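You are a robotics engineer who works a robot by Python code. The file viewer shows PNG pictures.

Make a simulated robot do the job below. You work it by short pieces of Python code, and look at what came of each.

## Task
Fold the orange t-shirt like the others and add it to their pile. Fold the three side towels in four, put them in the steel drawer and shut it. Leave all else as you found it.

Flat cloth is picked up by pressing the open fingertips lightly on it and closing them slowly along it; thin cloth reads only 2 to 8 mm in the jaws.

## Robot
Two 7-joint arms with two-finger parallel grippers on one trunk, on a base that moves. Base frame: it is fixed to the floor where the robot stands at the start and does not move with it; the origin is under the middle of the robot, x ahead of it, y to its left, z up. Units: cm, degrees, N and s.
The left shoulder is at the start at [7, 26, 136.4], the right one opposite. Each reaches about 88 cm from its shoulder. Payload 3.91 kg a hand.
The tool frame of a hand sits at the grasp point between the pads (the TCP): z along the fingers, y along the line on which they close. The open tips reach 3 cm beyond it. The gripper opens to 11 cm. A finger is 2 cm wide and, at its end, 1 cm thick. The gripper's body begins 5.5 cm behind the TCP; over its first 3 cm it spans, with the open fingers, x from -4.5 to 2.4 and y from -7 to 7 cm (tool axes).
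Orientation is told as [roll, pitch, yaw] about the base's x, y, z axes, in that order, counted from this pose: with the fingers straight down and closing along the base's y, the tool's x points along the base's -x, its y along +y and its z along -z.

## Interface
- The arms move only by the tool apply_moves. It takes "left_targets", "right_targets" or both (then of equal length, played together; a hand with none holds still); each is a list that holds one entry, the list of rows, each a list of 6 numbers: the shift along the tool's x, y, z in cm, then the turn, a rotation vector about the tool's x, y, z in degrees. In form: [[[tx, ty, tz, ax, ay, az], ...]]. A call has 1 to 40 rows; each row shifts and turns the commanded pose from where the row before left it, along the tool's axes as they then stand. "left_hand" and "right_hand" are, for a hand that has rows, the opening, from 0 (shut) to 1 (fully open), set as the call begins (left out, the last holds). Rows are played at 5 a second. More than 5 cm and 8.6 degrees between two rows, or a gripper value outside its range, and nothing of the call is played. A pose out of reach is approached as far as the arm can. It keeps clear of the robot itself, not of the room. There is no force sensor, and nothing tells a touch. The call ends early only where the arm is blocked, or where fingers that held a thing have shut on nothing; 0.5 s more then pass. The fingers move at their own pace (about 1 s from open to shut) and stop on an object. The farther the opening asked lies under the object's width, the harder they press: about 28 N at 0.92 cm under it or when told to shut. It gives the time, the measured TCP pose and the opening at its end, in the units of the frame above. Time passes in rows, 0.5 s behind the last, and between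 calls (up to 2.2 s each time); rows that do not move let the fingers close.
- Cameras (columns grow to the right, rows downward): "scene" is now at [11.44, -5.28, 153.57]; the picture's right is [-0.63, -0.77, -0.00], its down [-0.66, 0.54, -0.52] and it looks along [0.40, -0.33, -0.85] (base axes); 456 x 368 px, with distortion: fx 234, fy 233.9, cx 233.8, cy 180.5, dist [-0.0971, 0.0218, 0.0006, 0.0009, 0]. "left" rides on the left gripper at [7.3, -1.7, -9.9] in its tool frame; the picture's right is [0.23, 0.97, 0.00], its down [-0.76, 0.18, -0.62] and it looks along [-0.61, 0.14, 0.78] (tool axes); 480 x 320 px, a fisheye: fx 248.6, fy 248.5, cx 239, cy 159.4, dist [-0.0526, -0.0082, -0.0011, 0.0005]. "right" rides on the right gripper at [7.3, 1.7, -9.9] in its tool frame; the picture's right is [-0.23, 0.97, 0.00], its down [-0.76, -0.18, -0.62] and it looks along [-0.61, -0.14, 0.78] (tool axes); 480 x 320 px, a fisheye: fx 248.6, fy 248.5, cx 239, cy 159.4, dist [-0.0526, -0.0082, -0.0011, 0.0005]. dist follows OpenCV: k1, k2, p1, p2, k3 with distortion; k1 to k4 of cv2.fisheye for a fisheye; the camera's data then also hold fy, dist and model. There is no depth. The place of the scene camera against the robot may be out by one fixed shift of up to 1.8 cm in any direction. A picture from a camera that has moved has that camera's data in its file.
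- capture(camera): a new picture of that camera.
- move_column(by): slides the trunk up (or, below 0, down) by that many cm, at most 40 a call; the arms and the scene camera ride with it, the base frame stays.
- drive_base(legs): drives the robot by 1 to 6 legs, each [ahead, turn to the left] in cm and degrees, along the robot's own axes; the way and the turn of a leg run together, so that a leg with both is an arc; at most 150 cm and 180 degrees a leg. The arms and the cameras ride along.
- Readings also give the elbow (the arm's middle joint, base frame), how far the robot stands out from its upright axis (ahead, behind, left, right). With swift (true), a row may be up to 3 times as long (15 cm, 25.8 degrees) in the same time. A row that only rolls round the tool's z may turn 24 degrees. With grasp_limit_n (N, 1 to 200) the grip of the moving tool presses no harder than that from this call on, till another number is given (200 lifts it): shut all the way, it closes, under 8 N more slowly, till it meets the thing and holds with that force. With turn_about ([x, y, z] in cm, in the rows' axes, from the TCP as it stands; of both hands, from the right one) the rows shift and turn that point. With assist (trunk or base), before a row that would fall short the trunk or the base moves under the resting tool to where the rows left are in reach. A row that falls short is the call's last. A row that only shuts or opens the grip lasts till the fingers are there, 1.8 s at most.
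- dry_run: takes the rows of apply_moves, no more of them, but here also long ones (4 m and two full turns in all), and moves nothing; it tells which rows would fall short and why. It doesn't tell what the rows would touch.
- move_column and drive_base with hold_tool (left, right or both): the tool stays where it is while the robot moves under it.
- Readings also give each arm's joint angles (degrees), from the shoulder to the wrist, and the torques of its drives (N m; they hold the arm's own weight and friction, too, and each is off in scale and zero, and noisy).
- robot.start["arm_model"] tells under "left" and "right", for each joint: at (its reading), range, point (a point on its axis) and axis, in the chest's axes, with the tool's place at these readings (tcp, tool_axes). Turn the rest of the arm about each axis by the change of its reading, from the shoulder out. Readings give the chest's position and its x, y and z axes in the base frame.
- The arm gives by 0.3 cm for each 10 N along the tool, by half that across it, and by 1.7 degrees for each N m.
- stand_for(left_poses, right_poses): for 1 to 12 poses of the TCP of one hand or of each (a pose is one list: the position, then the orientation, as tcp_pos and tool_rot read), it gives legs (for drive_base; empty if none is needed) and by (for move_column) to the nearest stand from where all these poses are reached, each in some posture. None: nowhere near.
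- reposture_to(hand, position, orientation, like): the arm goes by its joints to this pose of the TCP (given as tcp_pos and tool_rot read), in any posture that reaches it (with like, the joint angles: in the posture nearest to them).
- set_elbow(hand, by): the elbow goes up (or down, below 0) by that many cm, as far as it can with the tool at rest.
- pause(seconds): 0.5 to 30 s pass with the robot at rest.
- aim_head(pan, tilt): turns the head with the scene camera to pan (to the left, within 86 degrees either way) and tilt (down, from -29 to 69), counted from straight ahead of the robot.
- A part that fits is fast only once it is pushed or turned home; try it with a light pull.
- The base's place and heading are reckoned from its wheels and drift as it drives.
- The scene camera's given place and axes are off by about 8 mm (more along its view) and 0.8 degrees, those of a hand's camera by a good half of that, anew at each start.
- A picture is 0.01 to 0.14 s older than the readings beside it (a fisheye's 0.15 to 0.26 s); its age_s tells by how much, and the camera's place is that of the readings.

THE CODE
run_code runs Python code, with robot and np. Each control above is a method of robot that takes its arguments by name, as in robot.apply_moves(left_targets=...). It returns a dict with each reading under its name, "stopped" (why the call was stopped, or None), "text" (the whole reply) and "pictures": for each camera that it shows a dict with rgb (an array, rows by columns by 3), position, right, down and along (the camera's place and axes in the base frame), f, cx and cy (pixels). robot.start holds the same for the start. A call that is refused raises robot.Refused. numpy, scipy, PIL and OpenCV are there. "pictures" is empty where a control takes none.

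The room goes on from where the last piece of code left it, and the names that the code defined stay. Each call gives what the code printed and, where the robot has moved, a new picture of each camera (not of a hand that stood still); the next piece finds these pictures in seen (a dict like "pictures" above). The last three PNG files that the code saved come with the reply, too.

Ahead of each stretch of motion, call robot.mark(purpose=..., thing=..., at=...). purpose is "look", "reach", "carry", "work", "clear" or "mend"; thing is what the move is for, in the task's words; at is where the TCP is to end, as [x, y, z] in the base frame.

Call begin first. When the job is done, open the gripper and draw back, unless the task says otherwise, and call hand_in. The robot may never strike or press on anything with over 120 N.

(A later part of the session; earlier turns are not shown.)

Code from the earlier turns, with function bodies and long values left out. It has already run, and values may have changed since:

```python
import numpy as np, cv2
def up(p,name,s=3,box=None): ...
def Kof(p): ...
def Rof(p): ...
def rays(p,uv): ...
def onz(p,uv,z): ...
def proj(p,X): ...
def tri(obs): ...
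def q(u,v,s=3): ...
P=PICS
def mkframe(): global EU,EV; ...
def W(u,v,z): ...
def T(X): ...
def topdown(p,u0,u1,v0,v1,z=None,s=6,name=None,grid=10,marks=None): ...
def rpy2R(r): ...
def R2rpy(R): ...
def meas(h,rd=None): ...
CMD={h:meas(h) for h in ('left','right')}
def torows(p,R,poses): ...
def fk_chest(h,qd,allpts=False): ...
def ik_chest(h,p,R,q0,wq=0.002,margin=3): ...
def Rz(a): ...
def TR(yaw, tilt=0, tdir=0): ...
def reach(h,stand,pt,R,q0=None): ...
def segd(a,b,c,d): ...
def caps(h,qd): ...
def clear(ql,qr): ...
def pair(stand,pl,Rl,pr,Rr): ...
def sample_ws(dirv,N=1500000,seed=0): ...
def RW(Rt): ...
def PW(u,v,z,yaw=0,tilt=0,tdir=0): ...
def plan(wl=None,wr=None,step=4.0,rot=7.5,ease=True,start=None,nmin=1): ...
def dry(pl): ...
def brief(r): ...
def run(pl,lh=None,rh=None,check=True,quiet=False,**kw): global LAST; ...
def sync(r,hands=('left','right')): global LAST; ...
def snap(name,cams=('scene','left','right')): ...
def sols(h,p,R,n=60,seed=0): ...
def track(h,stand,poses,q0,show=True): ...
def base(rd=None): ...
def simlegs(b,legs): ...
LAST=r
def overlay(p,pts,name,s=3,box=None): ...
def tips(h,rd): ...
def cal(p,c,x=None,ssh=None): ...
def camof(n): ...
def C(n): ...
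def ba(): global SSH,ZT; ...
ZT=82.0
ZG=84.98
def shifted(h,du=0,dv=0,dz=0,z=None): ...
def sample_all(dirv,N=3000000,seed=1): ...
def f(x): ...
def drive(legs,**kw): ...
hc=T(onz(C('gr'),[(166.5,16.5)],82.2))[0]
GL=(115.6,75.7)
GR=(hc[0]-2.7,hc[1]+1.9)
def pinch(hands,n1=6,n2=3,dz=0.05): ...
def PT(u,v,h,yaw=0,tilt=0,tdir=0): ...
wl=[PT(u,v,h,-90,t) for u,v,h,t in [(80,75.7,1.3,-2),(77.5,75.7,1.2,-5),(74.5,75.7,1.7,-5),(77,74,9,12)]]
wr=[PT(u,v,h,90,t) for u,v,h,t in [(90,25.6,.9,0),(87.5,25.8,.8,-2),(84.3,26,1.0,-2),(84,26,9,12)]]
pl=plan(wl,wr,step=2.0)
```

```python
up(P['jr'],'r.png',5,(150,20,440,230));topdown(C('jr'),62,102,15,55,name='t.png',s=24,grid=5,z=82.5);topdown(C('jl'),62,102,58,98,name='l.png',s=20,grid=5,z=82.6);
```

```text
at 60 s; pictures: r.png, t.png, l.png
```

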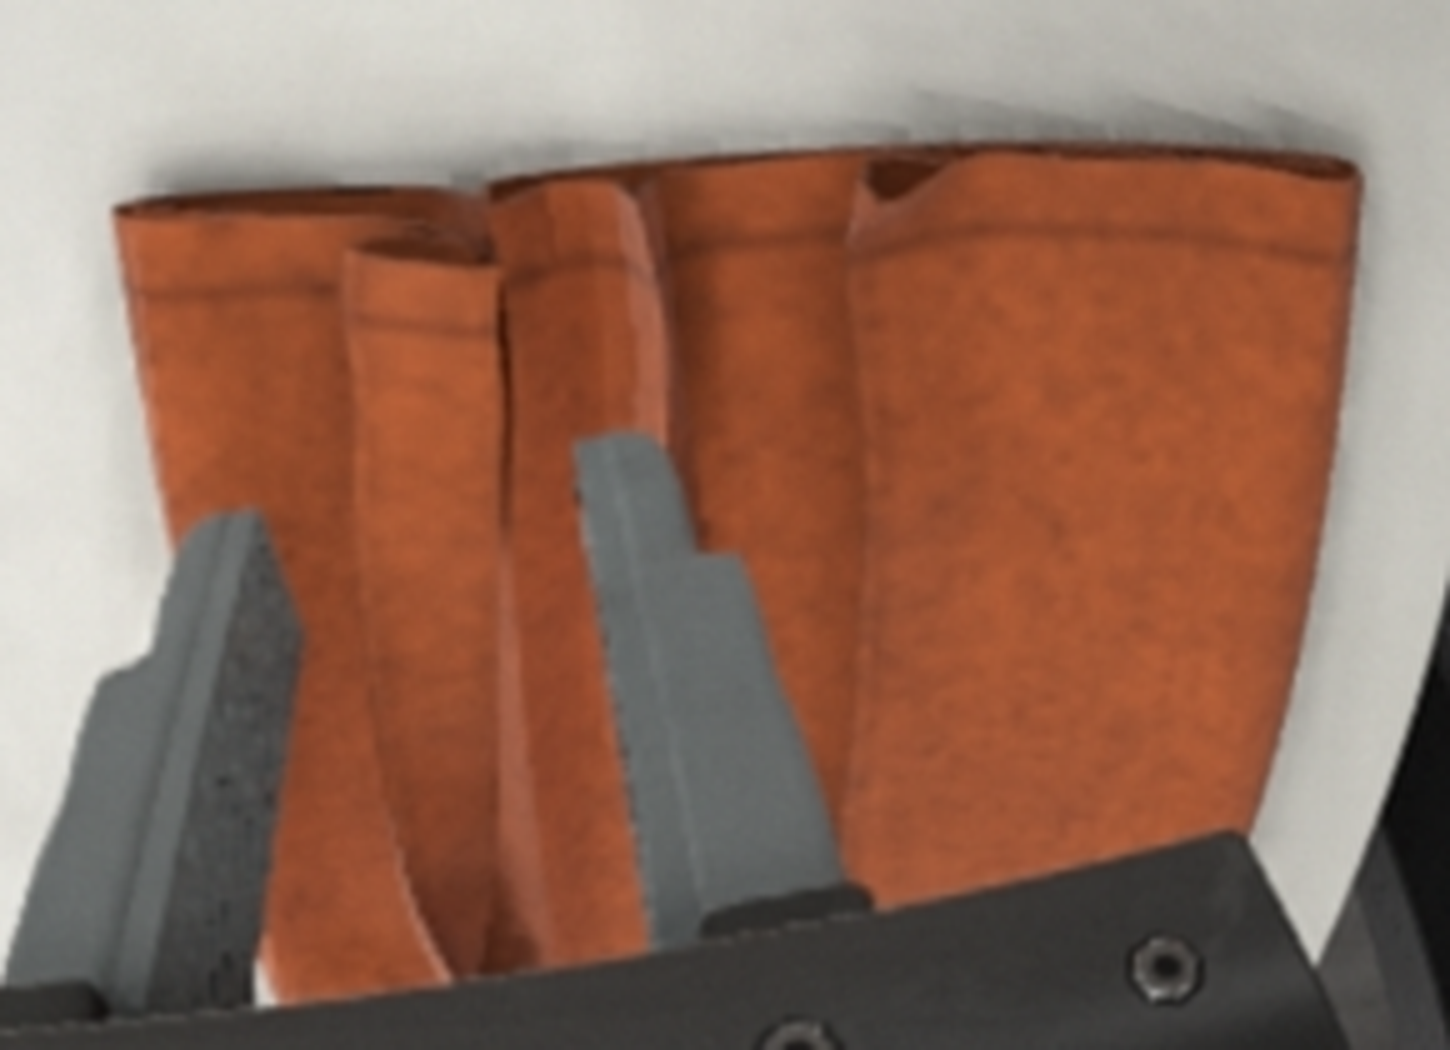

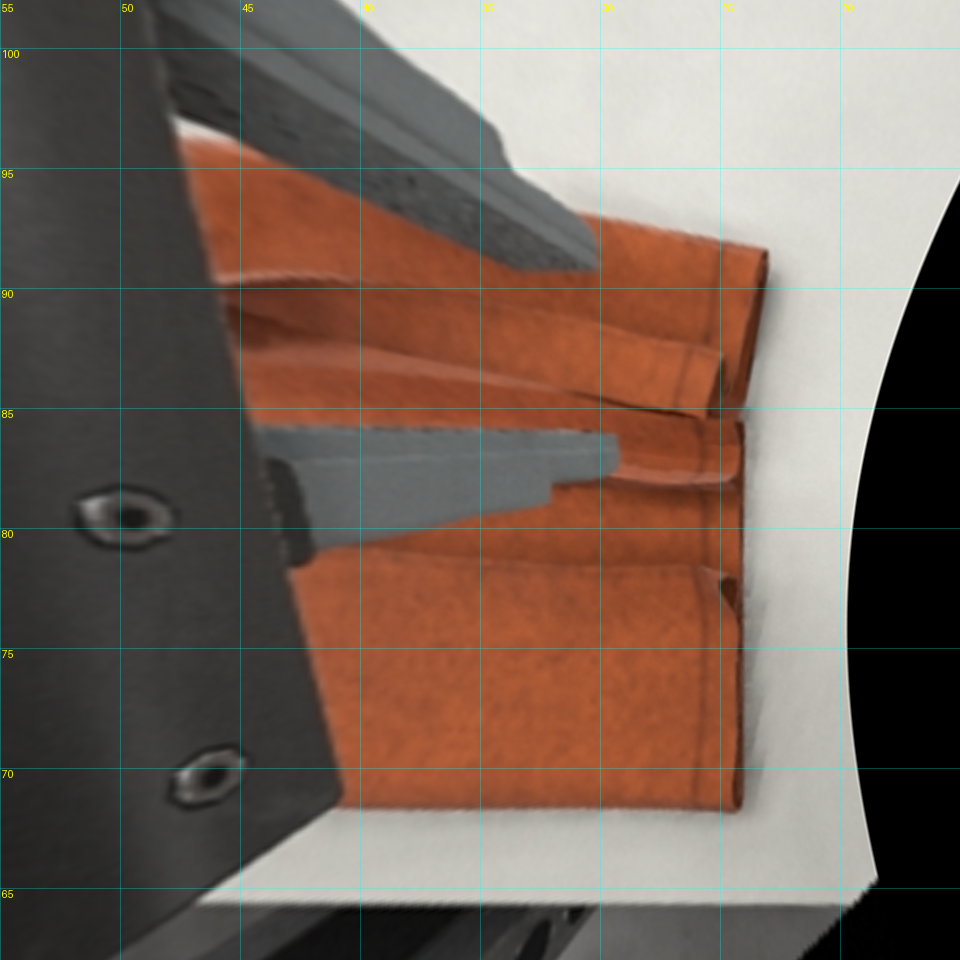

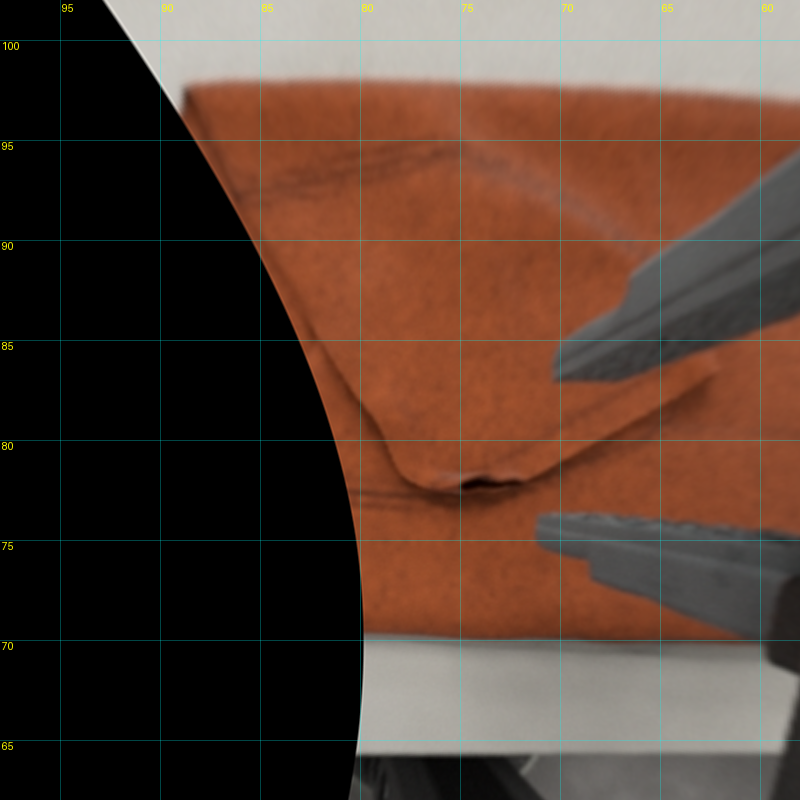

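```python
def TP(u,v,h,yaw=0,tilt=0,tdir=0):
    R=TR(yaw,tilt,tdir);return (np.array([u,v,ZT+h])-3*R[:,2],R)
def seq(items,ql,qr,zc=140.1):
    for st,a,b in items:
        st=tuple(st)+(zc,)
        (ql,el,al),=track('left',st,[TP(*a)],ql,False);(qr,er,ar),=track('right',st,[TP(*b)],qr,False)
        print(st[:3],'v',a[1],'L',ql.round(0),'%.1f %.1f'%(el,al),'R',qr.round(0),'%.1f %.1f'%(er,ar),'clr %.0f'%clear(ql,qr))
    return ql,qr
S1=(45,65.3,-49);S2=(38,69,-15);S3=(38,69,10)
seq([(S1,(89,27,9,0,10,-60),(71.5,27,9,0,10,-20)),(S1,(89.6,25,0,0),(71.5,26,0,0)),(S1,(94,30,6,0,8,-60),(72.5,30,6,0,5,0)),(S1,(94.5,40,15,0,22,-60),(73,40,15,0,25,30)),(S1,(94.5,48,22,0,35,-55),(73.3,48,22,0,42,45)),
     (S2,(94.5,48,22,0,35,-55),(73.3,48,22,0,42,45)),(S2,(95,57,27,0,38,-45),(73.5,57,27,0,48,50)),(S2,(95,71,16,0,30,-50),(74,71,16,0,40,65)),
     (S3,(95,71,16,0,30,-50),(74,71,16,0,40,65)),(S3,(95,79,8,0,15,-50),(74,79,8,0,30,80)),(S3,(95,86.5,1.5,0,0,-50),(74,86.5,1.5,0,25,90))],[30,0,-15,60,10,-95,40],[20,0,-20,80,10,-100,-40]);
```

```text
(45, 65.3, -49) v 27 L [ 26.  -7. -25.  78.  21. -95.  55.] 0.0 0.0 R [  12.   -4.  -33.  100.   13. -103.  -29.] 0.0 0.0 clr 3
(45, 65.3, -49) v 25 L [ 43.  -7. -23.  33. -36. -72. 105.] 0.0 0.1 R [ 15.  -7. -28.  78.  11. -94. -31.] 0.0 0.0 clr 3
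(45, 65.3, -49) v 30 L [ 29.  -4.  -5.  69. -50. -90. 105.] 0.0 0.0 R [  12.   -7.  -34.   92.   12. -102.  -27.] 0.0 0.0 clr 6
(45, 65.3, -49) v 40 L [   9.   -7.    3.  114.  -13. -101.   58.] 0.0 0.0 R [   8.   -7.  -46.  114.   47. -109.  -46.] 0.0 0.0 clr 9
(45, 65.3, -49) v 48 L [  -1.   -7.    6.  137.    5. -101.   36.] 0.0 0.0 R [  10.   -7.  -59.  124.   75. -113.  -53.] 0.6 4.5 clr 9
(38, 69, -15) v 48 L [ 40.  -7. -24.  82. -78. -72. 124.] 0.0 0.0 R [   8.   12.  -39.  138.   82. -113.  -43.] 0.3 2.2 clr 9
(38, 69, -15) v 57 L [ 62.  18. -62. 105. -82. -49. 170.] 0.1 0.5 R [  11.    5.  -47.  142.   74. -112.  -26.] 0.0 0.0 clr 7
(38, 69, -15) v 71 L [ 48.  37. -60. 106. -67. -40. 148.] 0.0 0.0 R [  11.   -7.  -62.  115.   82. -104.  -27.] 1.6 4.9 clr 9
(38, 69, 10) v 71 L [ 58.   5. -69.  77. -62. -33. 127.] 0.0 0.0 R [ -4.  -1. -41. 132.  82. -96. -30.] 0.0 0.0 clr 8
(38, 69, 10) v 79 L [ 59.   4. -74.  58. -66. -28. 119.] 0.0 0.0 R [  5.  -7. -49. 106.  82. -98. -21.] 1.3 4.1 clr 7
(38, 69, 10) v 86.5 L [ 58.  -7. -56.  17. -62. -42.  83.] 0.0 0.0 R [ 13.  -7. -34.  80. -55. -67. 101.] 0.0 0.1 clr 7
at 60 s; pictures: none, as the robot has not moved
```

```python
QU=[70,10,-105,90,-70,-20,0]
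S1=(45,65.3,-49);S2=(40,68,-17);S3=(40,68,10)
ql,qr=seq([(S1,(89,27,9,180,0,-60),(71.5,27,9,180,0,-20)),(S1,(89.6,25,0,180),(71.5,26,0,180)),(S1,(94,30,6,180),(72.5,30,6,180)),(S1,(94.5,40,15,180),(73,40,15,180,10,70)),(S1,(94.5,48,22,180,18,-70),(73.3,48,22,180,28,70)),
     (S2,(94.5,48,22,180,18,-70),(73.3,48,22,180,28,70)),(S2,(95,57,27,180,18,-70),(73.5,57,27,180,25,70)),(S2,(95,70,17,180,25,-70),(74,70,17,180,28,80)),
     (S3,(95,70,17,180,25,-70),(74,70,17,180,28,80)),(S3,(95,79,8,180,10,-70),(74,79,8,180,25,80)),(S3,(95,86.5,1.5,180,0,-50),(74,86.5,1.5,180,28,90))],QU[:6]+[20],QU[:6]+[-60]);
for dz in (55,45,35,25,15):
    Y=X_=sample_all(np.array([0,0,-1.]),800000) if dz==55 else Y0
    Y0=Y;Z=Y[(np.abs(Y[:,2]+dz)<1.5)&(Y[:,8]<80)&(Y[:,5]<-50)]
    print(dz,[(x,int(Z[np.abs(Z[:,0]-x)<2,1].min()),int(Z[np.abs(Z[:,0]-x)<2,1].max())) for x in range(10,72,10) if (np.abs(Z[:,0]-x)<2).any()])
```

```text
(45, 65.3, -49) v 27 L [  75.    2. -105.   54.  -69.   -4.   13.] 0.0 0.0 R [  72.    6. -104.   85.  -73.  -16.  -60.] 0.0 0.0 clr 2
(45, 65.3, -49) v 25 L [ 52.  -7. -37.  19. -49. -57. -57.] 0.0 0.1 R [  65.    3. -110.   69.  -61.  -16.  -73.] 0.0 0.0 clr 3
(45, 65.3, -49) v 30 L [ 49.   3. -29.  41. -81. -66. -33.] 0.0 0.0 R [  70.    2. -107.   81.  -70.  -17.  -60.] 0.0 0.0 clr 6
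(45, 65.3, -49) v 40 L [  18.   -2.   -6.  100.   -0. -113. -124.] 1.6 5.8 R [ 74.  -0. -98.  99. -75. -14. -43.] 0.0 0.0 clr 6
(45, 65.3, -49) v 48 L [   6.   -7.    9.  130.    1. -113. -141.] 1.5 6.7 R [ 72.   3. -89. 110. -69. -10. -38.] 0.0 0.0 clr 8
(40, 68, -17) v 48 L [  40.   -7.  -50.   88.   64. -113. -170.] 2.3 5.8 R [ 70.  38. -86. 130. -65. -18. -24.] 0.0 0.0 clr 6
(40, 68, -17) v 57 L [  30.   -7.  -26.  104.   29. -113. -160.] 1.6 7.5 R [ 80.  18. -87. 133. -73. -18.   3.] 0.0 0.0 clr 6
(40, 68, -17) v 70 L [  15.   -7.   -2.  111.   16. -112. -170.] 0.6 7.1 R [ 66.   2. -95. 110. -62. -27. -11.] 0.0 0.0 clr 1
(40, 68, 10) v 70 L [  27.   -7.  -49.   97.   39. -102. -170.] 4.8 19.7 R [ 66.  25. -98. 132. -62. -43.  12.] 0.0 0.0 clr 1
(40, 68, 10) v 79 L [  23.   -7.  -33.   82.   15.  -95. -170.] 2.7 12.8 R [  58.   11. -101.  107.  -52.  -43.   -3.] 0.0 0.0 clr 1
(40, 68, 10) v 86.5 L [  33.   -7.  -14.   54.  -28.  -87. -146.] 0.0 0.0 R [  52.    2. -104.   85.  -37.  -32.  -18.] 0.0 0.0 clr 6
55 [(10, 8, 83), (20, 0, 83), (30, -4, 81), (40, -4, 76), (50, -1, 67), (60, 7, 51)]
45 [(20, 9, 35), (30, -1, 84), (40, -3, 80), (50, -2, 72), (60, 3, 60), (70, 25, 28)]
35 [(30, 1, 36), (40, -2, 81), (50, -3, 74), (60, 1, 63), (70, 13, 40)]
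25 [(30, 0, 8), (40, -4, 79), (50, -4, 73), (60, 0, 62), (70, 13, 42)]
15 [(30, 5, 5), (50, 2, 2), (60, 4, 5), (70, 14, 35)]
at 60 s; pictures: none, as the robot has not moved
```

```python
S1=(48.5,63.5,-50);S2=(38.5,70.5,-22);S3=(38.5,70.5,6)
ql,qr=seq([(S1,(89,27,9,180,0,-60),(71.5,27,9,180,0,-20)),(S1,(89.6,25,0,180),(71.5,26,0,180)),(S1,(94,30,6,180),(72.5,30,6,180)),(S1,(94.5,37,12,180,5,-70),(73,37,12,180,8,70)),(S1,(94.5,44,18,180,18,-70),(73.3,44,18,180,20,70)),
     (S2,(94.5,44,18,180,18,-70),(73.3,44,18,180,20,70)),(S2,(95,57,27,180,18,-70),(73.5,57,27,180,22,70)),(S2,(95,68,19,180,27,-70),(74,68,19,180,30,80)),
     (S3,(95,68,19,180,27,-70),(74,68,19,180,30,80)),(S3,(95,79,8,180,10,-70),(74,79,8,180,25,80)),(S3,(95,86.5,1.5,180,0,-50),(74,86.5,1.5,180,28,90))],QU[:6]+[20],QU[:6]+[-60],zc=138);
```

```text
(48.5, 63.5, -50) v 27 L [  75.    6. -101.   70.  -73.  -10.   24.] 0.0 0.0 R [  74.    8. -103.   97.  -76.  -18.  -52.] 0.0 0.0 clr 2
(48.5, 63.5, -50) v 25 L [  68.   -3. -109.   45.  -62.   -4.   10.] 0.0 0.0 R [  66.    7. -109.   82.  -65.  -21.  -65.] 0.0 0.0 clr 3
(48.5, 63.5, -50) v 30 L [  74.   12. -105.   70.  -67.   -8.   18.] 0.0 0.0 R [  71.    4. -106.   92.  -73.  -20.  -51.] 0.0 0.0 clr 6
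(48.5, 63.5, -50) v 37 L [  79.   27. -103.  100.  -71.  -17.   31.] 0.0 0.0 R [  73.    2. -100.  104.  -75.  -16.  -40.] 0.0 0.0 clr 7
(48.5, 63.5, -50) v 44 L [  82.   42. -103.  129.  -71.  -32.   43.] 0.0 0.0 R [ 74.   2. -93. 114. -73. -13. -33.] 0.0 0.0 clr 8
(38.5, 70.5, -22) v 44 L [  87.   -1. -107.   67.  -56.   -3.    1.] 0.0 0.0 R [ 74.  34. -89. 118. -69. -12. -33.] 0.0 0.0 clr 8
(38.5, 70.5, -22) v 57 L [  97.   21. -104.   98.  -63.   -4.    9.] 0.0 0.0 R [ 85.  15. -86. 126. -74.  -9.  -4.] 0.0 0.0 clr 9
(38.5, 70.5, -22) v 68 L [  86.   43. -107.  112.  -46.  -18.   -7.] 0.0 0.0 R [ 71.   5. -91. 111. -63. -19. -15.] 0.0 0.0 clr 8
(38.5, 70.5, 6) v 68 L [  86.    4. -107.   80.  -46.   -1.  -20.] 0.0 0.0 R [ 70.  31. -93. 137. -62. -35.   7.] 0.0 0.0 clr 8
(38.5, 70.5, 6) v 79 L [  81.    2. -118.   66.  -51.    4.  -28.] 0.0 0.0 R [ 60.  12. -99. 109. -55. -39.  -4.] 0.0 0.0 clr 8
(38.5, 70.5, 6) v 86.5 L [  75.   -1. -127.   51.  -52.   10.  -35.] 0.0 0.0 R [  54.    3. -102.   87.  -41.  -30.  -19.] 0.0 0.0 clr 7
at 60 s; pictures: none, as the robot has not moved
```

```python
def chest(rd=None):
    rd=rd or LAST;return np.array(rd['chest position']),np.array(rd['chest axes']).T
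def jpath(h,pose,like,n=9):
    c,A=chest();x,e,ea=ik_chest(h,A.T@(pose[0]-c),A.T@pose[1],np.array(like,float));q0=np.array(LAST[h+'_joint angles'])
    print(h,'to',x.round(0),round(e,2),round(ea,2))
    for s in np.linspace(0,1,n):
        p,R,pts,_=fk_chest(h,q0+(x-q0)*s,True);print('   tip',T(c+A@(p+3*R[:,2])).round(0),'dir',T(A@R[:,2]).round(1),'elbow',T(c+A@pts[3]).round(0))
    return x
def asif(stand,tp,z=0):
    """table pose tp as seen from 'stand' -> the same place relative to the robot as it stands now (base frame)"""
    b=base();Q=Rz(b[2]-stand[2]);p=Q@(tp[0]-[stand[0],stand[1],0])+[b[0],b[1],z]
    return W(*p),RW(Q@tp[1])
HV={'left':asif(S1,TP(90.5,26.5,10,180)),'right':asif(S1,TP(70.5,27,10,180))}
QH={'left':jpath('left',HV['left'],[75,6,-103,70,-70,-10,24]),'right':jpath('right',HV['right'],[74,8,-105,97,-72,-18,-52])}
```

```text
left to [  75.    6. -104.   66.  -70.   -7.   20.] 0.0 0.0
   tip [77. 74. 91.] dir [ 0.2  0.  -1. ] elbow [ 49.  91. 104.]
   tip [82. 63. 92.] dir [ 0.3 -0.2 -0.9] elbow [ 57.  89. 102.]
   tip [85. 53. 93.] dir [ 0.3 -0.4 -0.8] elbow [ 64.  88. 102.]
   tip [85. 47. 94.] dir [ 0.2 -0.6 -0.8] elbow [ 72.  86. 104.]
   tip [84. 44. 92.] dir [ 0.1 -0.6 -0.8] elbow [ 79.  85. 107.]
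   tip [86. 44. 90.] dir [ 0.  -0.5 -0.9] elbow [ 85.  84. 111.]
   tip [90. 48. 88.] dir [-0.  -0.4 -0.9] elbow [ 90.  83. 116.]
   tip [97. 55. 88.] dir [-0.  -0.2 -1. ] elbow [ 95.  82. 123.]
   tip [106.  62.  92.] dir [-0.  0. -1.] elbow [ 97.  82. 130.]
right to [  74.    9. -106.   97.  -73.  -18.  -52.] 0.0 0.0
   tip [84. 26. 91.] dir [ 0.2 -0.  -1. ] elbow [ 53.  39. 102.]
   tip [98. 33. 98.] dir [ 0.5 -0.  -0.9] elbow [ 59.  37. 103.]
   tip [106.  44. 107.] dir [ 0.7  0.1 -0.7] elbow [ 65.  36. 104.]
   tip [109.  57. 113.] dir [ 0.8  0.3 -0.5] elbow [ 71.  35. 107.]
   tip [105.  68. 115.] dir [ 0.7  0.6 -0.4] elbow [ 76.  33. 110.]
   tip [100.  74. 111.] dir [ 0.5  0.7 -0.5] elbow [ 80.  32. 114.]
   tip [ 94.  73. 103.] dir [ 0.3  0.6 -0.7] elbow [ 84.  31. 118.]
   tip [91. 64. 96.] dir [ 0.1  0.4 -0.9] elbow [ 86.  29. 123.]
   tip [91. 50. 92.] dir [-0.  0. -1.] elbow [ 88.  27. 129.]
at 60 s; pictures: none, as the robot has not moved
```

```python
HV={'left':asif(S1,TP(97,37,11,180)),'right':asif(S1,TP(65,21,11,180))}
QH={'left':jpath('left',HV['left'],[78,20,-105,85,-68,-12,30]),'right':jpath('right',HV['right'],[74,20,-105,100,-70,-18,-52])}
ql0,qr0=np.array(LAST['left_joint angles']),np.array(LAST['right_joint angles'])
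S=np.linspace(0,1,9)
print('left first',[round(clear(ql0+(QH['left']-ql0)*s,qr0)) for s in S],[round(clear(QH['left'],qr0+(QH['right']-qr0)*s)) for s in S])
print('right first',[round(clear(ql0,qr0+(QH['right']-qr0)*s)) for s in S],[round(clear(ql0+(QH['left']-ql0)*s,QH['right'])) for s in S])
```

```text
left to [  78.   25. -107.   88.  -68.  -10.   23.] 0.0 0.0
   tip [77. 74. 91.] dir [ 0.2  0.  -1. ] elbow [ 49.  91. 104.]
   tip [83. 64. 93.] dir [ 0.4 -0.2 -0.9] elbow [ 57.  91. 102.]
   tip [86. 56. 95.] dir [ 0.4 -0.4 -0.8] elbow [ 65.  91. 103.]
   tip [86. 51. 95.] dir [ 0.3 -0.6 -0.8] elbow [ 73.  91. 104.]
   tip [86. 50. 94.] dir [ 0.2 -0.6 -0.8] elbow [ 80.  91. 108.]
   tip [88. 52. 92.] dir [ 0.1 -0.5 -0.8] elbow [ 87.  91. 112.]
   tip [92. 57. 90.] dir [ 0.  -0.4 -0.9] elbow [ 92.  92. 118.]
   tip [98. 65. 90.] dir [ 0.  -0.2 -1. ] elbow [ 95.  93. 125.]
   tip [104.  74.  93.] dir [-0.  0. -1.] elbow [ 97.  95. 132.]
right to [  76.   21. -107.  104.  -72.  -18.  -58.] 0.0 0.0
   tip [84. 26. 91.] dir [ 0.2 -0.  -1. ] elbow [ 53.  39. 102.]
   tip [98. 32. 99.] dir [ 0.5 -0.  -0.9] elbow [ 59.  36. 103.]
   tip [106.  42. 107.] dir [ 0.7  0.1 -0.7] elbow [ 65.  34. 104.]
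   tip [109.  53. 114.] dir [ 0.8  0.3 -0.5] elbow [ 71.  32. 107.]
   tip [106.  63. 115.] dir [ 0.7  0.5 -0.4] elbow [ 76.  29. 110.]
   tip [101.  68. 110.] dir [ 0.6  0.6 -0.5] elbow [ 80.  27. 115.]
   tip [ 96.  66. 103.] dir [ 0.4  0.6 -0.7] elbow [ 83.  25. 119.]
   tip [93. 56. 96.] dir [ 0.2  0.3 -0.9] elbow [ 85.  22. 125.]
   tip [91. 41. 93.] dir [-0.  0. -1.] elbow [ 86.  20. 130.]
left first [30, 27, 22, 19, 18, 20, 25, 32, 41] [41, 32, 22, 12, 5, 1, 5, 12, 21]
right first [30, 29, 28, 25, 20, 15, 10, 13, 23] [23, 14, 7, 3, 1, 2, 6, 11, 21]
at 60 s; pictures: none, as the robot has not moved
```

```python
c,A=chest()
def rob(x,y,z,yaw): 
    return (np.array([c[0],c[1],0])+A@np.array([x,y,0])+[0,0,z],A@TR(yaw))
HV={'left':rob(54,24,96,-130),'right':rob(42,-24,96,230)}
for h,l in (('left',[78,25,-105,85,-68,-12,30]),('right',[74,28,-105,100,-70,-18,-52])):
    QH[h]=ik_chest(h,A.T@(HV[h][0]-c),A.T@HV[h][1],np.array(l,float))[0]
cl=[round(clear(ql0+(QH['left']-ql0)*s,qr0)) for s in S]+[round(clear(QH['left'],qr0+(QH['right']-qr0)*s)) for s in S]
print(QH,cl)
assert min(cl)>=7
robot.mark(purpose='reach',thing='orange t-shirt (hem corners)',at=list(W(90,26,86)))
for h in ('left','right'):
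    r=robot.reposture_to(hand=h,position=list(HV[h][0]),orientation=list(R2rpy(HV[h][1])),like=list(QH[h]))
    print(r['stopped'])
sync(r)
r=drive([[-2,-41]])
snap('k');up(P['ks'],'a.png');topdown(C('ks'),55,125,-40,100,name='t.png',s=9);
```

```text
{'left': array([  78.68,   27.48, -107.43,   82.52,  -66.28,   -7.08,   15.12]), 'right': array([  75.29,   35.5 , -107.3 ,  110.64,  -69.53,  -20.15,  -66.69])} [30, 27, 23, 20, 20, 22, 27, 36, 41, 41, 37, 28, 19, 14, 12, 17, 25, 34]
None
None
t 67.8 stop None | base [69.2, 40.65, -29.7] chest 140.1
 left uvz [107.31  77.78  95.97] err [0. 0. 0.] 0.0deg w 3.60 elb [ 97.  97. 132.] q [  78   28 -106   82  -67   -8   14]
 right uvz [87.91 32.14 95.98] err [0. 0. 0.] 0.0deg w 3.64 elb [ 81.  11. 131.] q [  75   36 -106  111  -70  -20  -67]
t 70.6 stop None | base [67.82, 42.24, -70.5] chest 140.1
 left uvz [101.82  37.92  95.99] err [0. 0. 0.] 0.0deg w 3.60 elb [106.  59. 132.] q [  78   28 -106   83  -67   -8   14]
 right uvz [57.43 15.79 96.01] err [0. 0. 0.] 0.0deg w 3.64 elb [ 38.   5. 131.] q [  75   36 -106  111  -70  -20  -67]
base [ 48.4   63.57 -49.7 ]
at 71 s; pictures: scene, right, left, a.png, t.png
```

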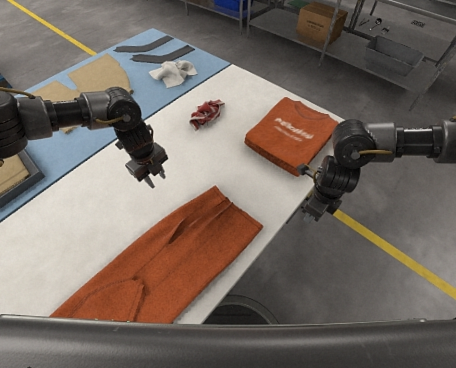

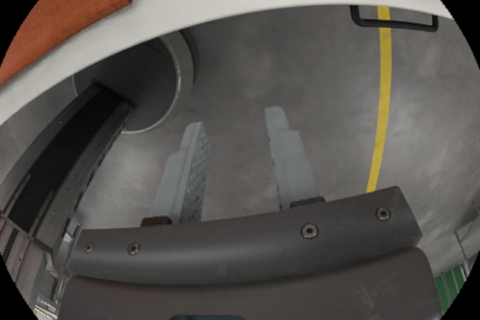

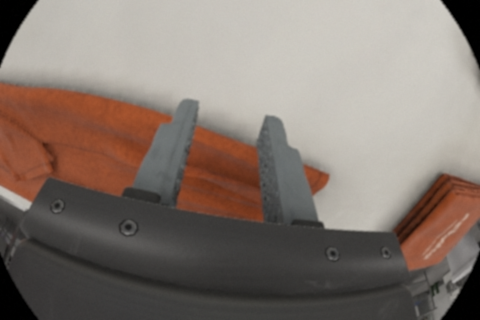

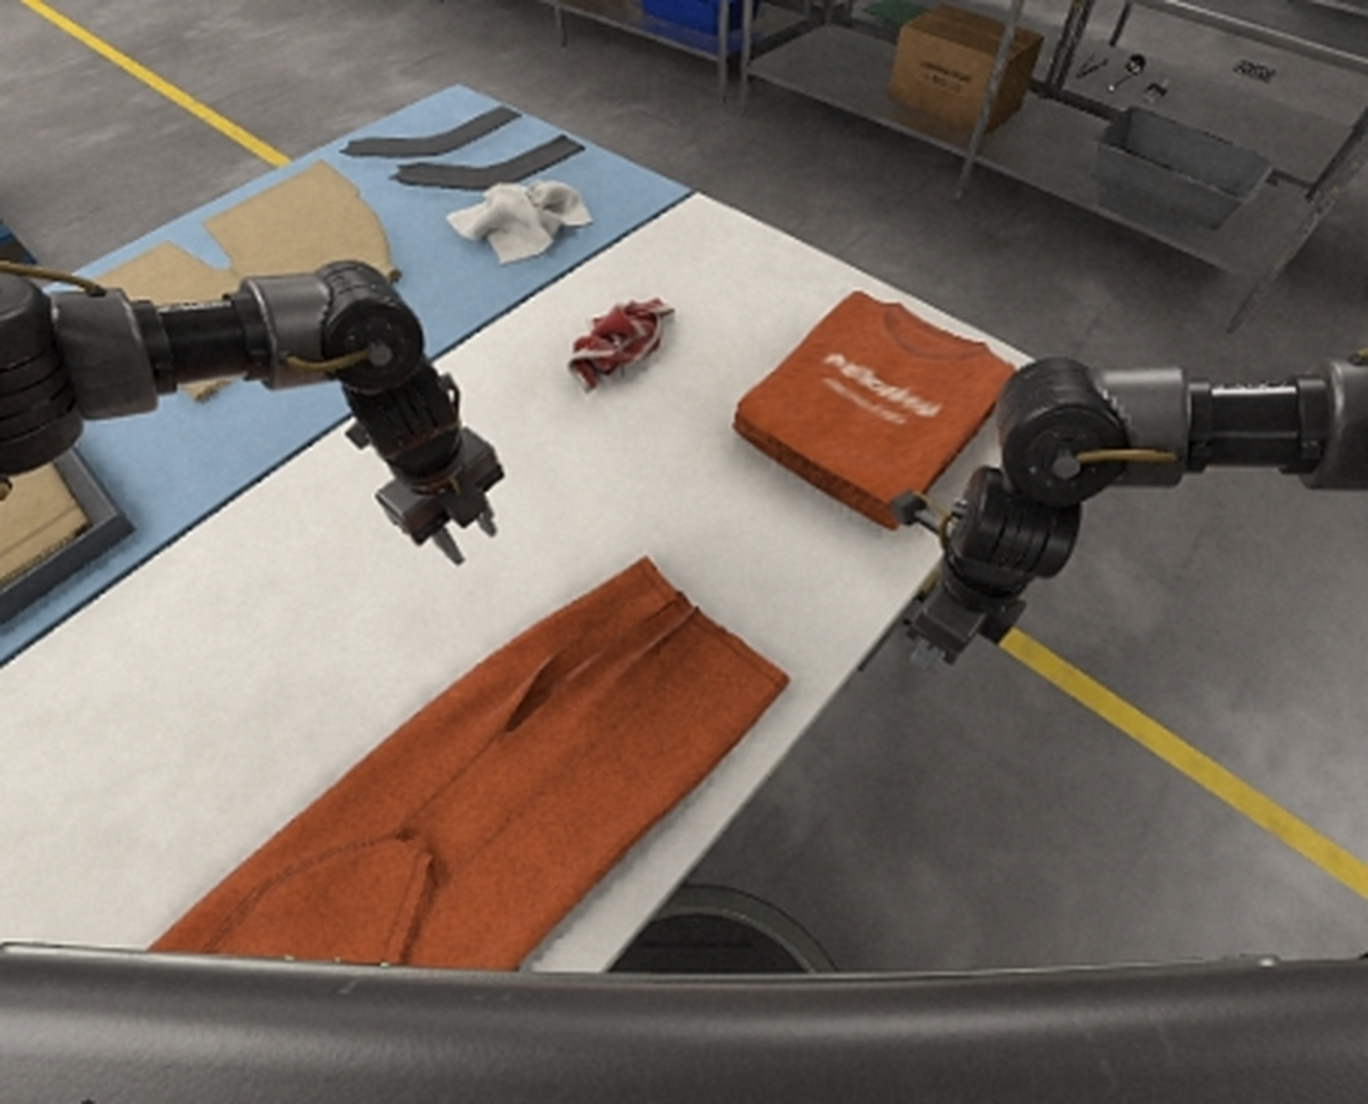

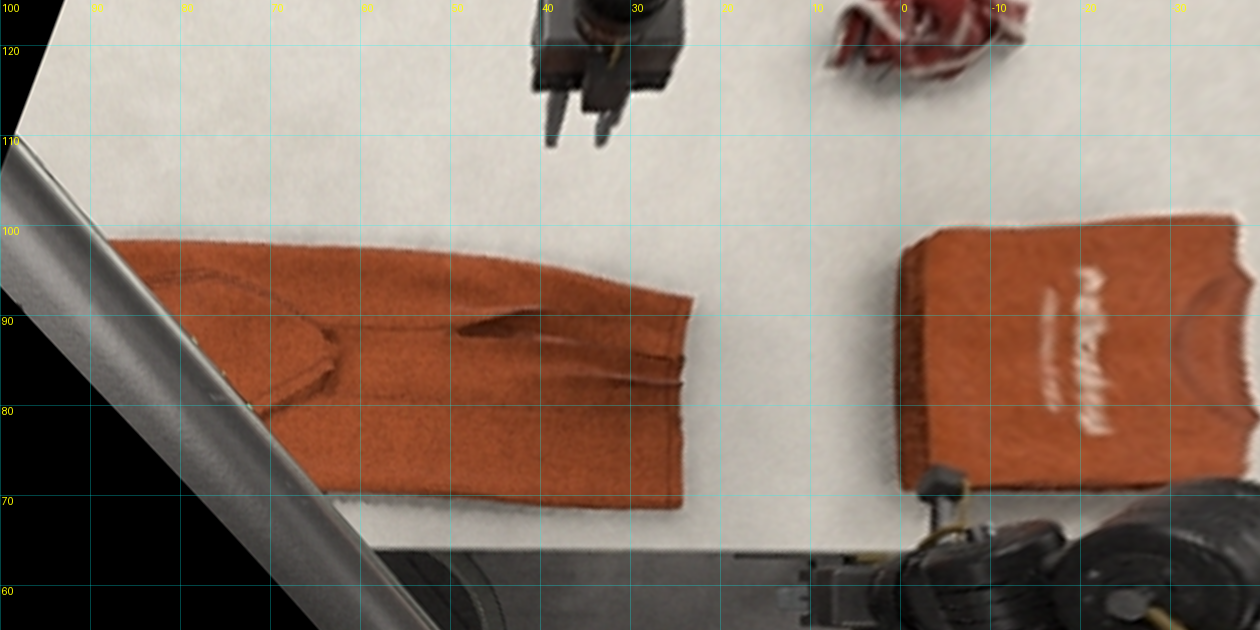

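```python
GL=(89.9,26.1);GR=(71.0,26.5)
pl=plan([PT(92,28.5,4.5,174),PT(*GL,1.4,173),PT(*GL,0.15,173)],[PT(68,24.5,5,180),PT(*GR,1.4,180),PT(*GR,0.15,180)],step=3)
r=run(pl,lh=3.0,rh=3.0)
snap('m0')
r=pinch(('left','right'))
snap('m');up(P['ml'],'l.png',4,(110,30,370,230));up(P['mr'],'r.png',4,(110,30,370,230));topdown(C('ms'),55,125,0,100,name='t.png',s=10);
```

```text
t 72.7 stop None | base [67.82, 42.25, -70.5] chest 140.1
 left uvz [89.86 26.12 85.52] err [-0.04  0.02  0.37] 0.4deg w 3.03 elb [ 92.  46. 124.] q [  66   -2 -111   45  -60   -4    3]
 right uvz [70.97 26.54 85.45] err [-0.03  0.04  0.3 ] 0.5deg w 3.03 elb [ 53.  15. 122.] q [  63    7 -108   81  -64  -24  -67]
t 76.0 stop None | base [67.82, 42.24, -70.5] chest 140.1
 left uvz [89.89 26.06 85.49] err [-0.01 -0.04  0.34] 0.4deg w 0.27 elb [ 92.  46. 124.] q [  66   -2 -110   45  -60   -4    3]
 right uvz [71.07 26.55 85.48] err [0.07 0.05 0.33] 0.4deg w 0.99 elb [ 53.  15. 122.] q [  63    7 -108   81  -64  -24  -67]
t 76.8 stop None | base [67.82, 42.25, -70.5] chest 140.1
 left uvz [89.9  26.04 85.49] err [ 0.   -0.06  0.29] 0.1deg w 0.20 elb [ 91.  46. 124.] q [  66   -2 -110   44  -60   -4    3]
 right uvz [71.04 26.54 85.48] err [0.04 0.04 0.28] 0.3deg w 0.82 elb [ 53.  15. 122.] q [  63    7 -108   81  -64  -23  -67]
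at 77 s; pictures: scene, right, left, l.png, r.png, t.png
```

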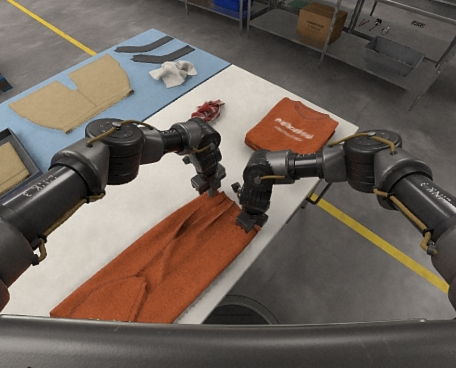

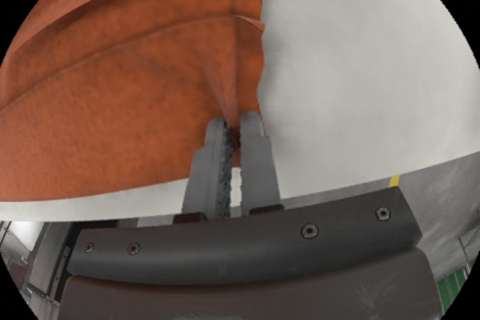

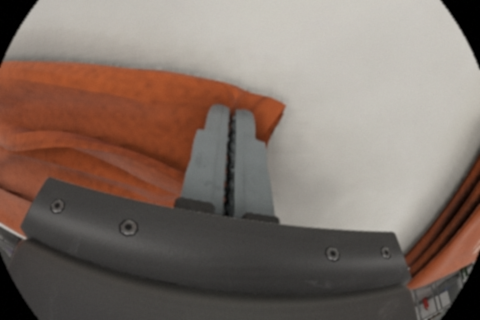

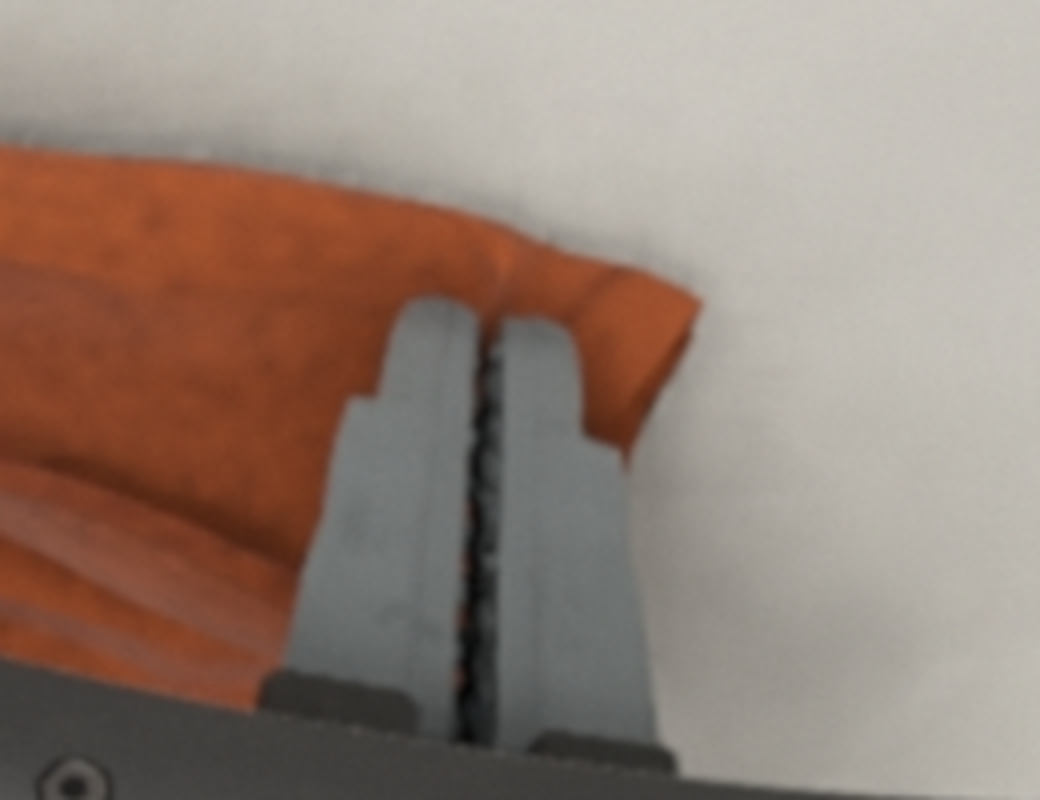

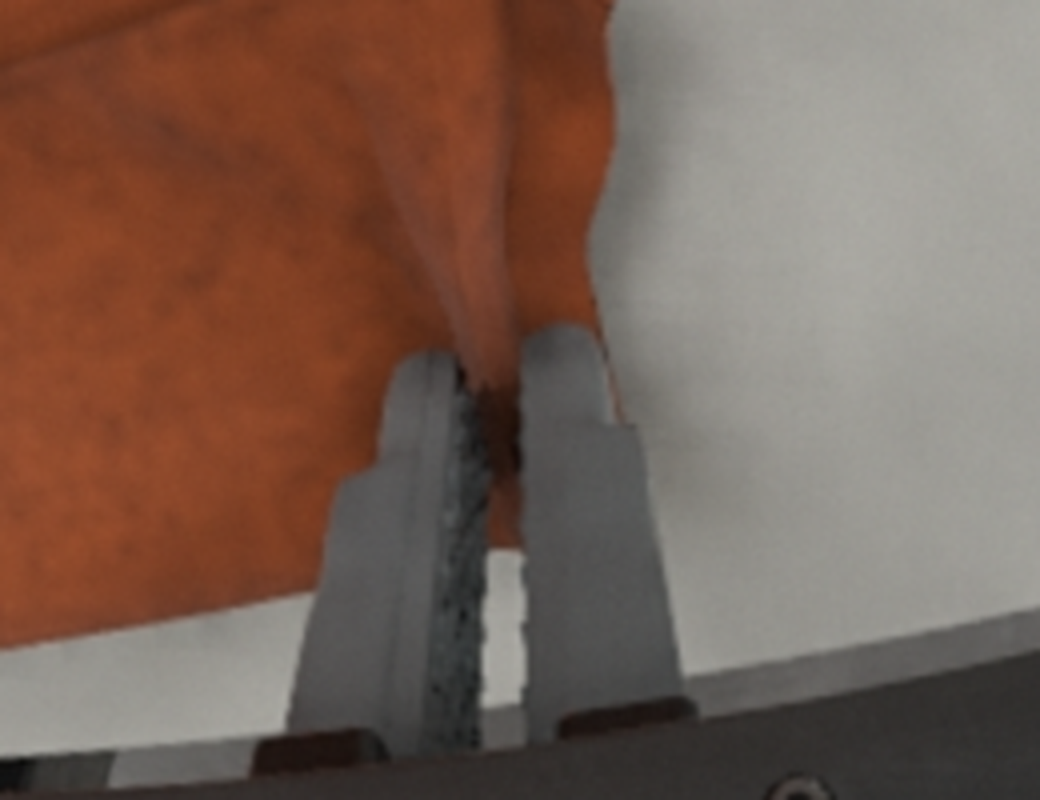

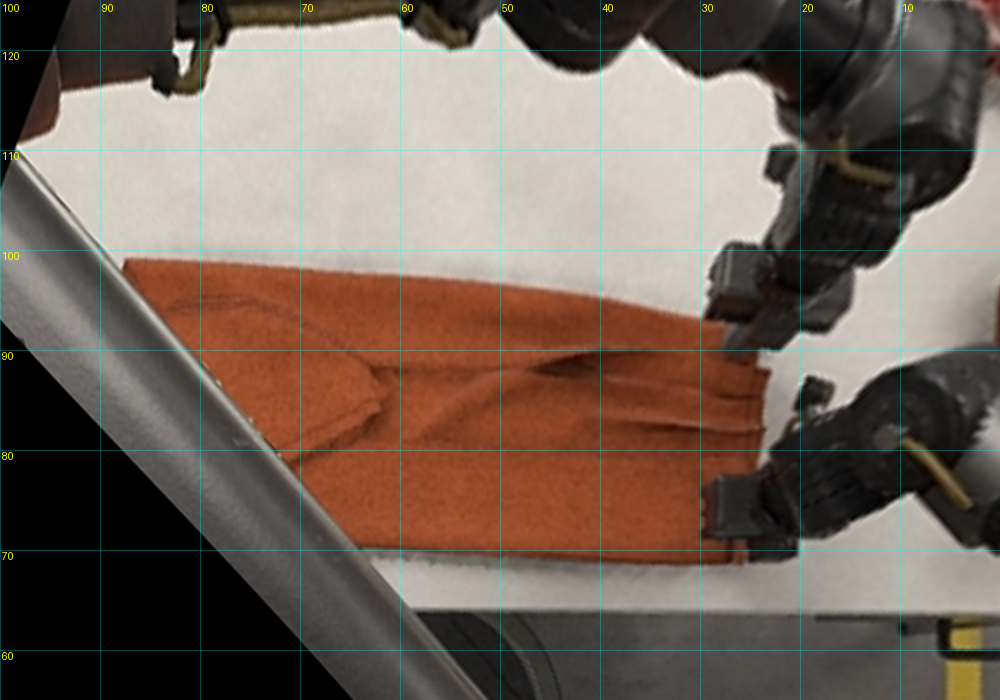

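```python
up(P['m0l'],'a.png',7,(150,60,320,190));up(P['ml'],'b.png',7,(150,60,320,190));up(P['ms'],'c.png',10,(160,160,280,250))
print(T(onz(C('m0l'),[(282,104)],82.5)),T(onz(C('ml'),[(285.5,105.5)],82.5)))
```

```text
[[91.25 23.4  82.5 ]] [[91.25 23.14 82.5 ]]
at 77 s; pictures: a.png, b.png, c.png
```

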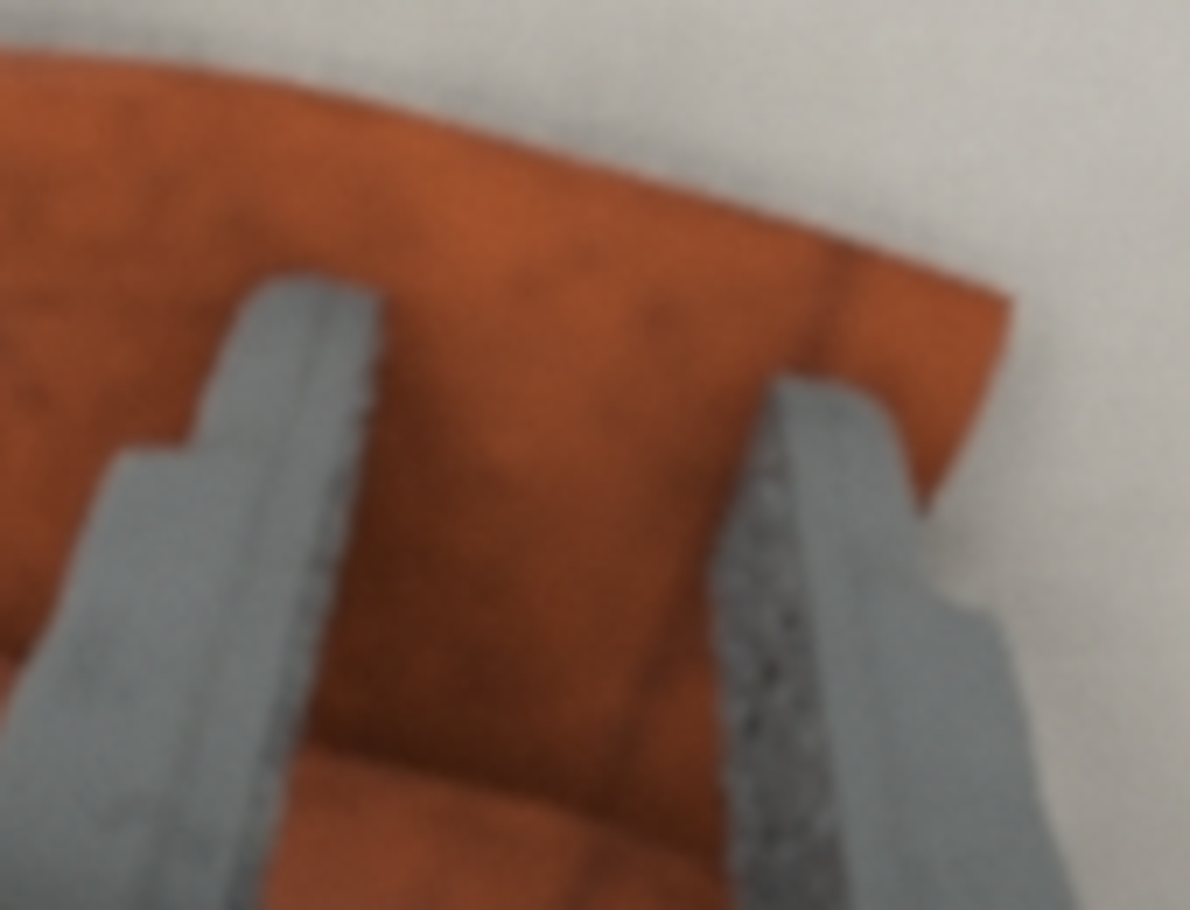

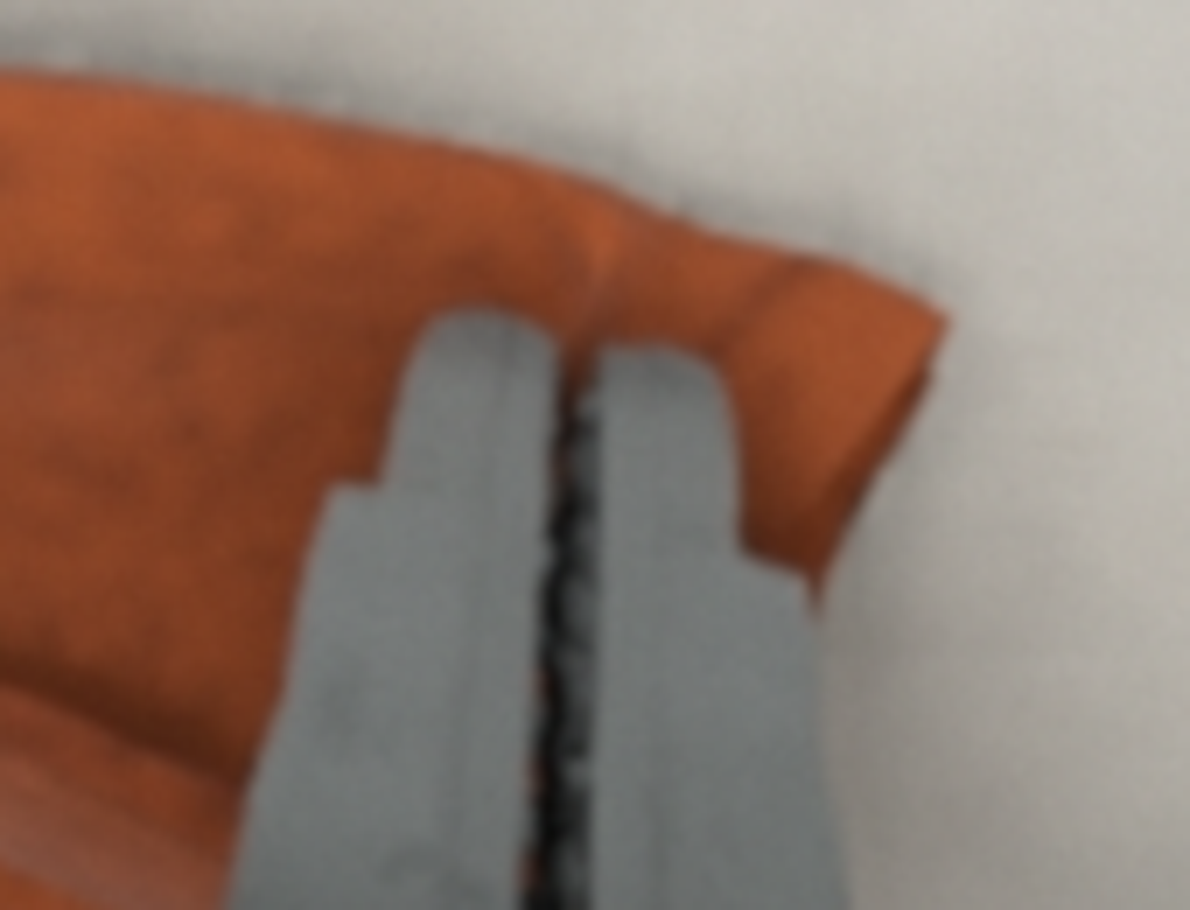

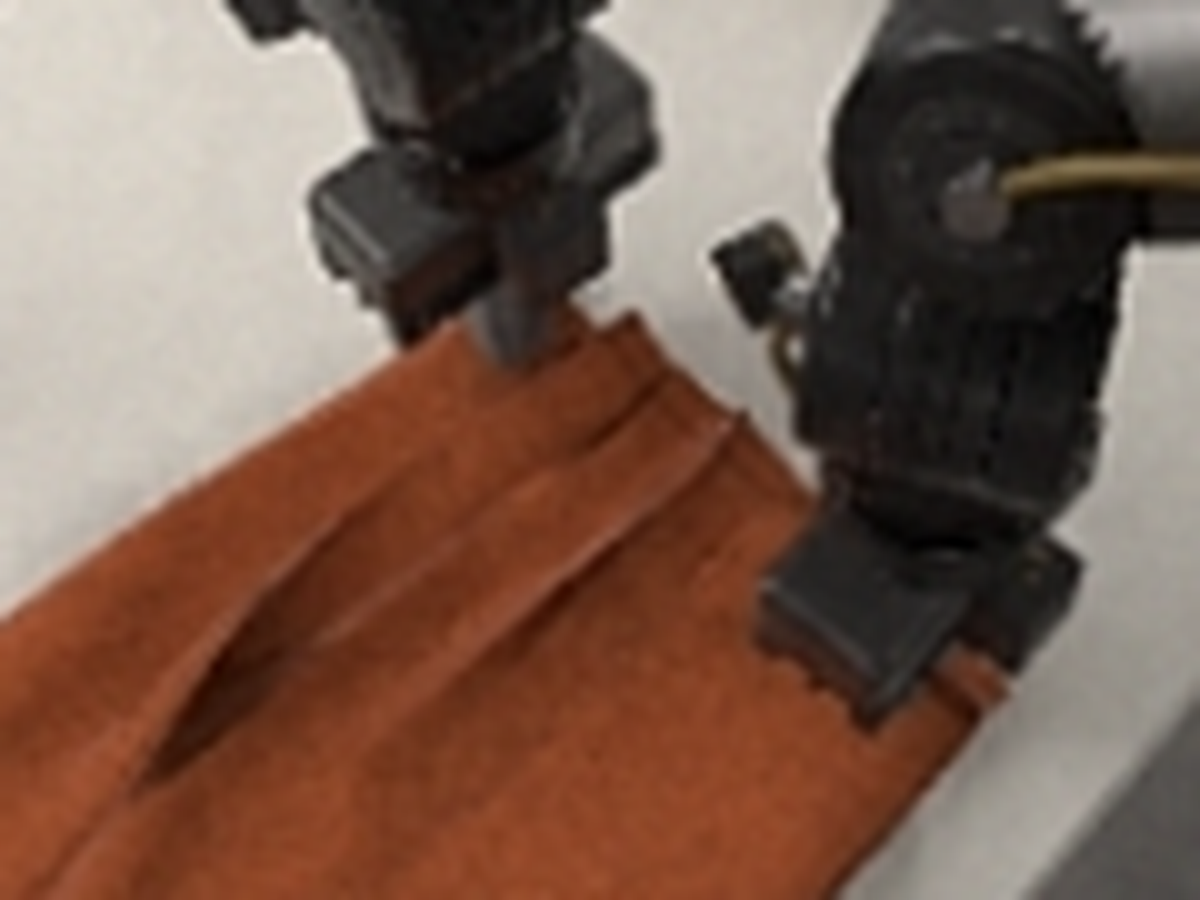

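```python
robot.mark(purpose='mend',thing='orange t-shirt: pull the pleat out of the hem and grip anew',at=list(W(92.5,26.8,85.2)))
pl=plan([PT(93.4,26.4,0.3,180)],None,step=1.0)
r=run(pl)
snap('n');up(P['nl'],'l.png',4,(110,30,370,230));up(P['ns'],'c.png',10,(160,160,280,250));topdown(C('ns'),55,125,0,100,name='t.png',s=10);
```

```text
t 78.0 stop None | base [67.82, 42.25, -70.5] chest 140.1
 left uvz [93.23 26.35 85.5 ] err [-0.17 -0.05  0.2 ] 0.3deg w 0.20 elb [ 92.  47. 124.] q [  66   -1 -110   40  -60   -2    4]
 right uvz [71.04 26.53 85.48] err [0.04 0.03 0.28] 0.3deg w 0.82 elb [ 53.  15. 122.] q [  63    7 -108   81  -64  -23  -67]
at 78 s; pictures: scene, left, l.png, c.png, t.png
```

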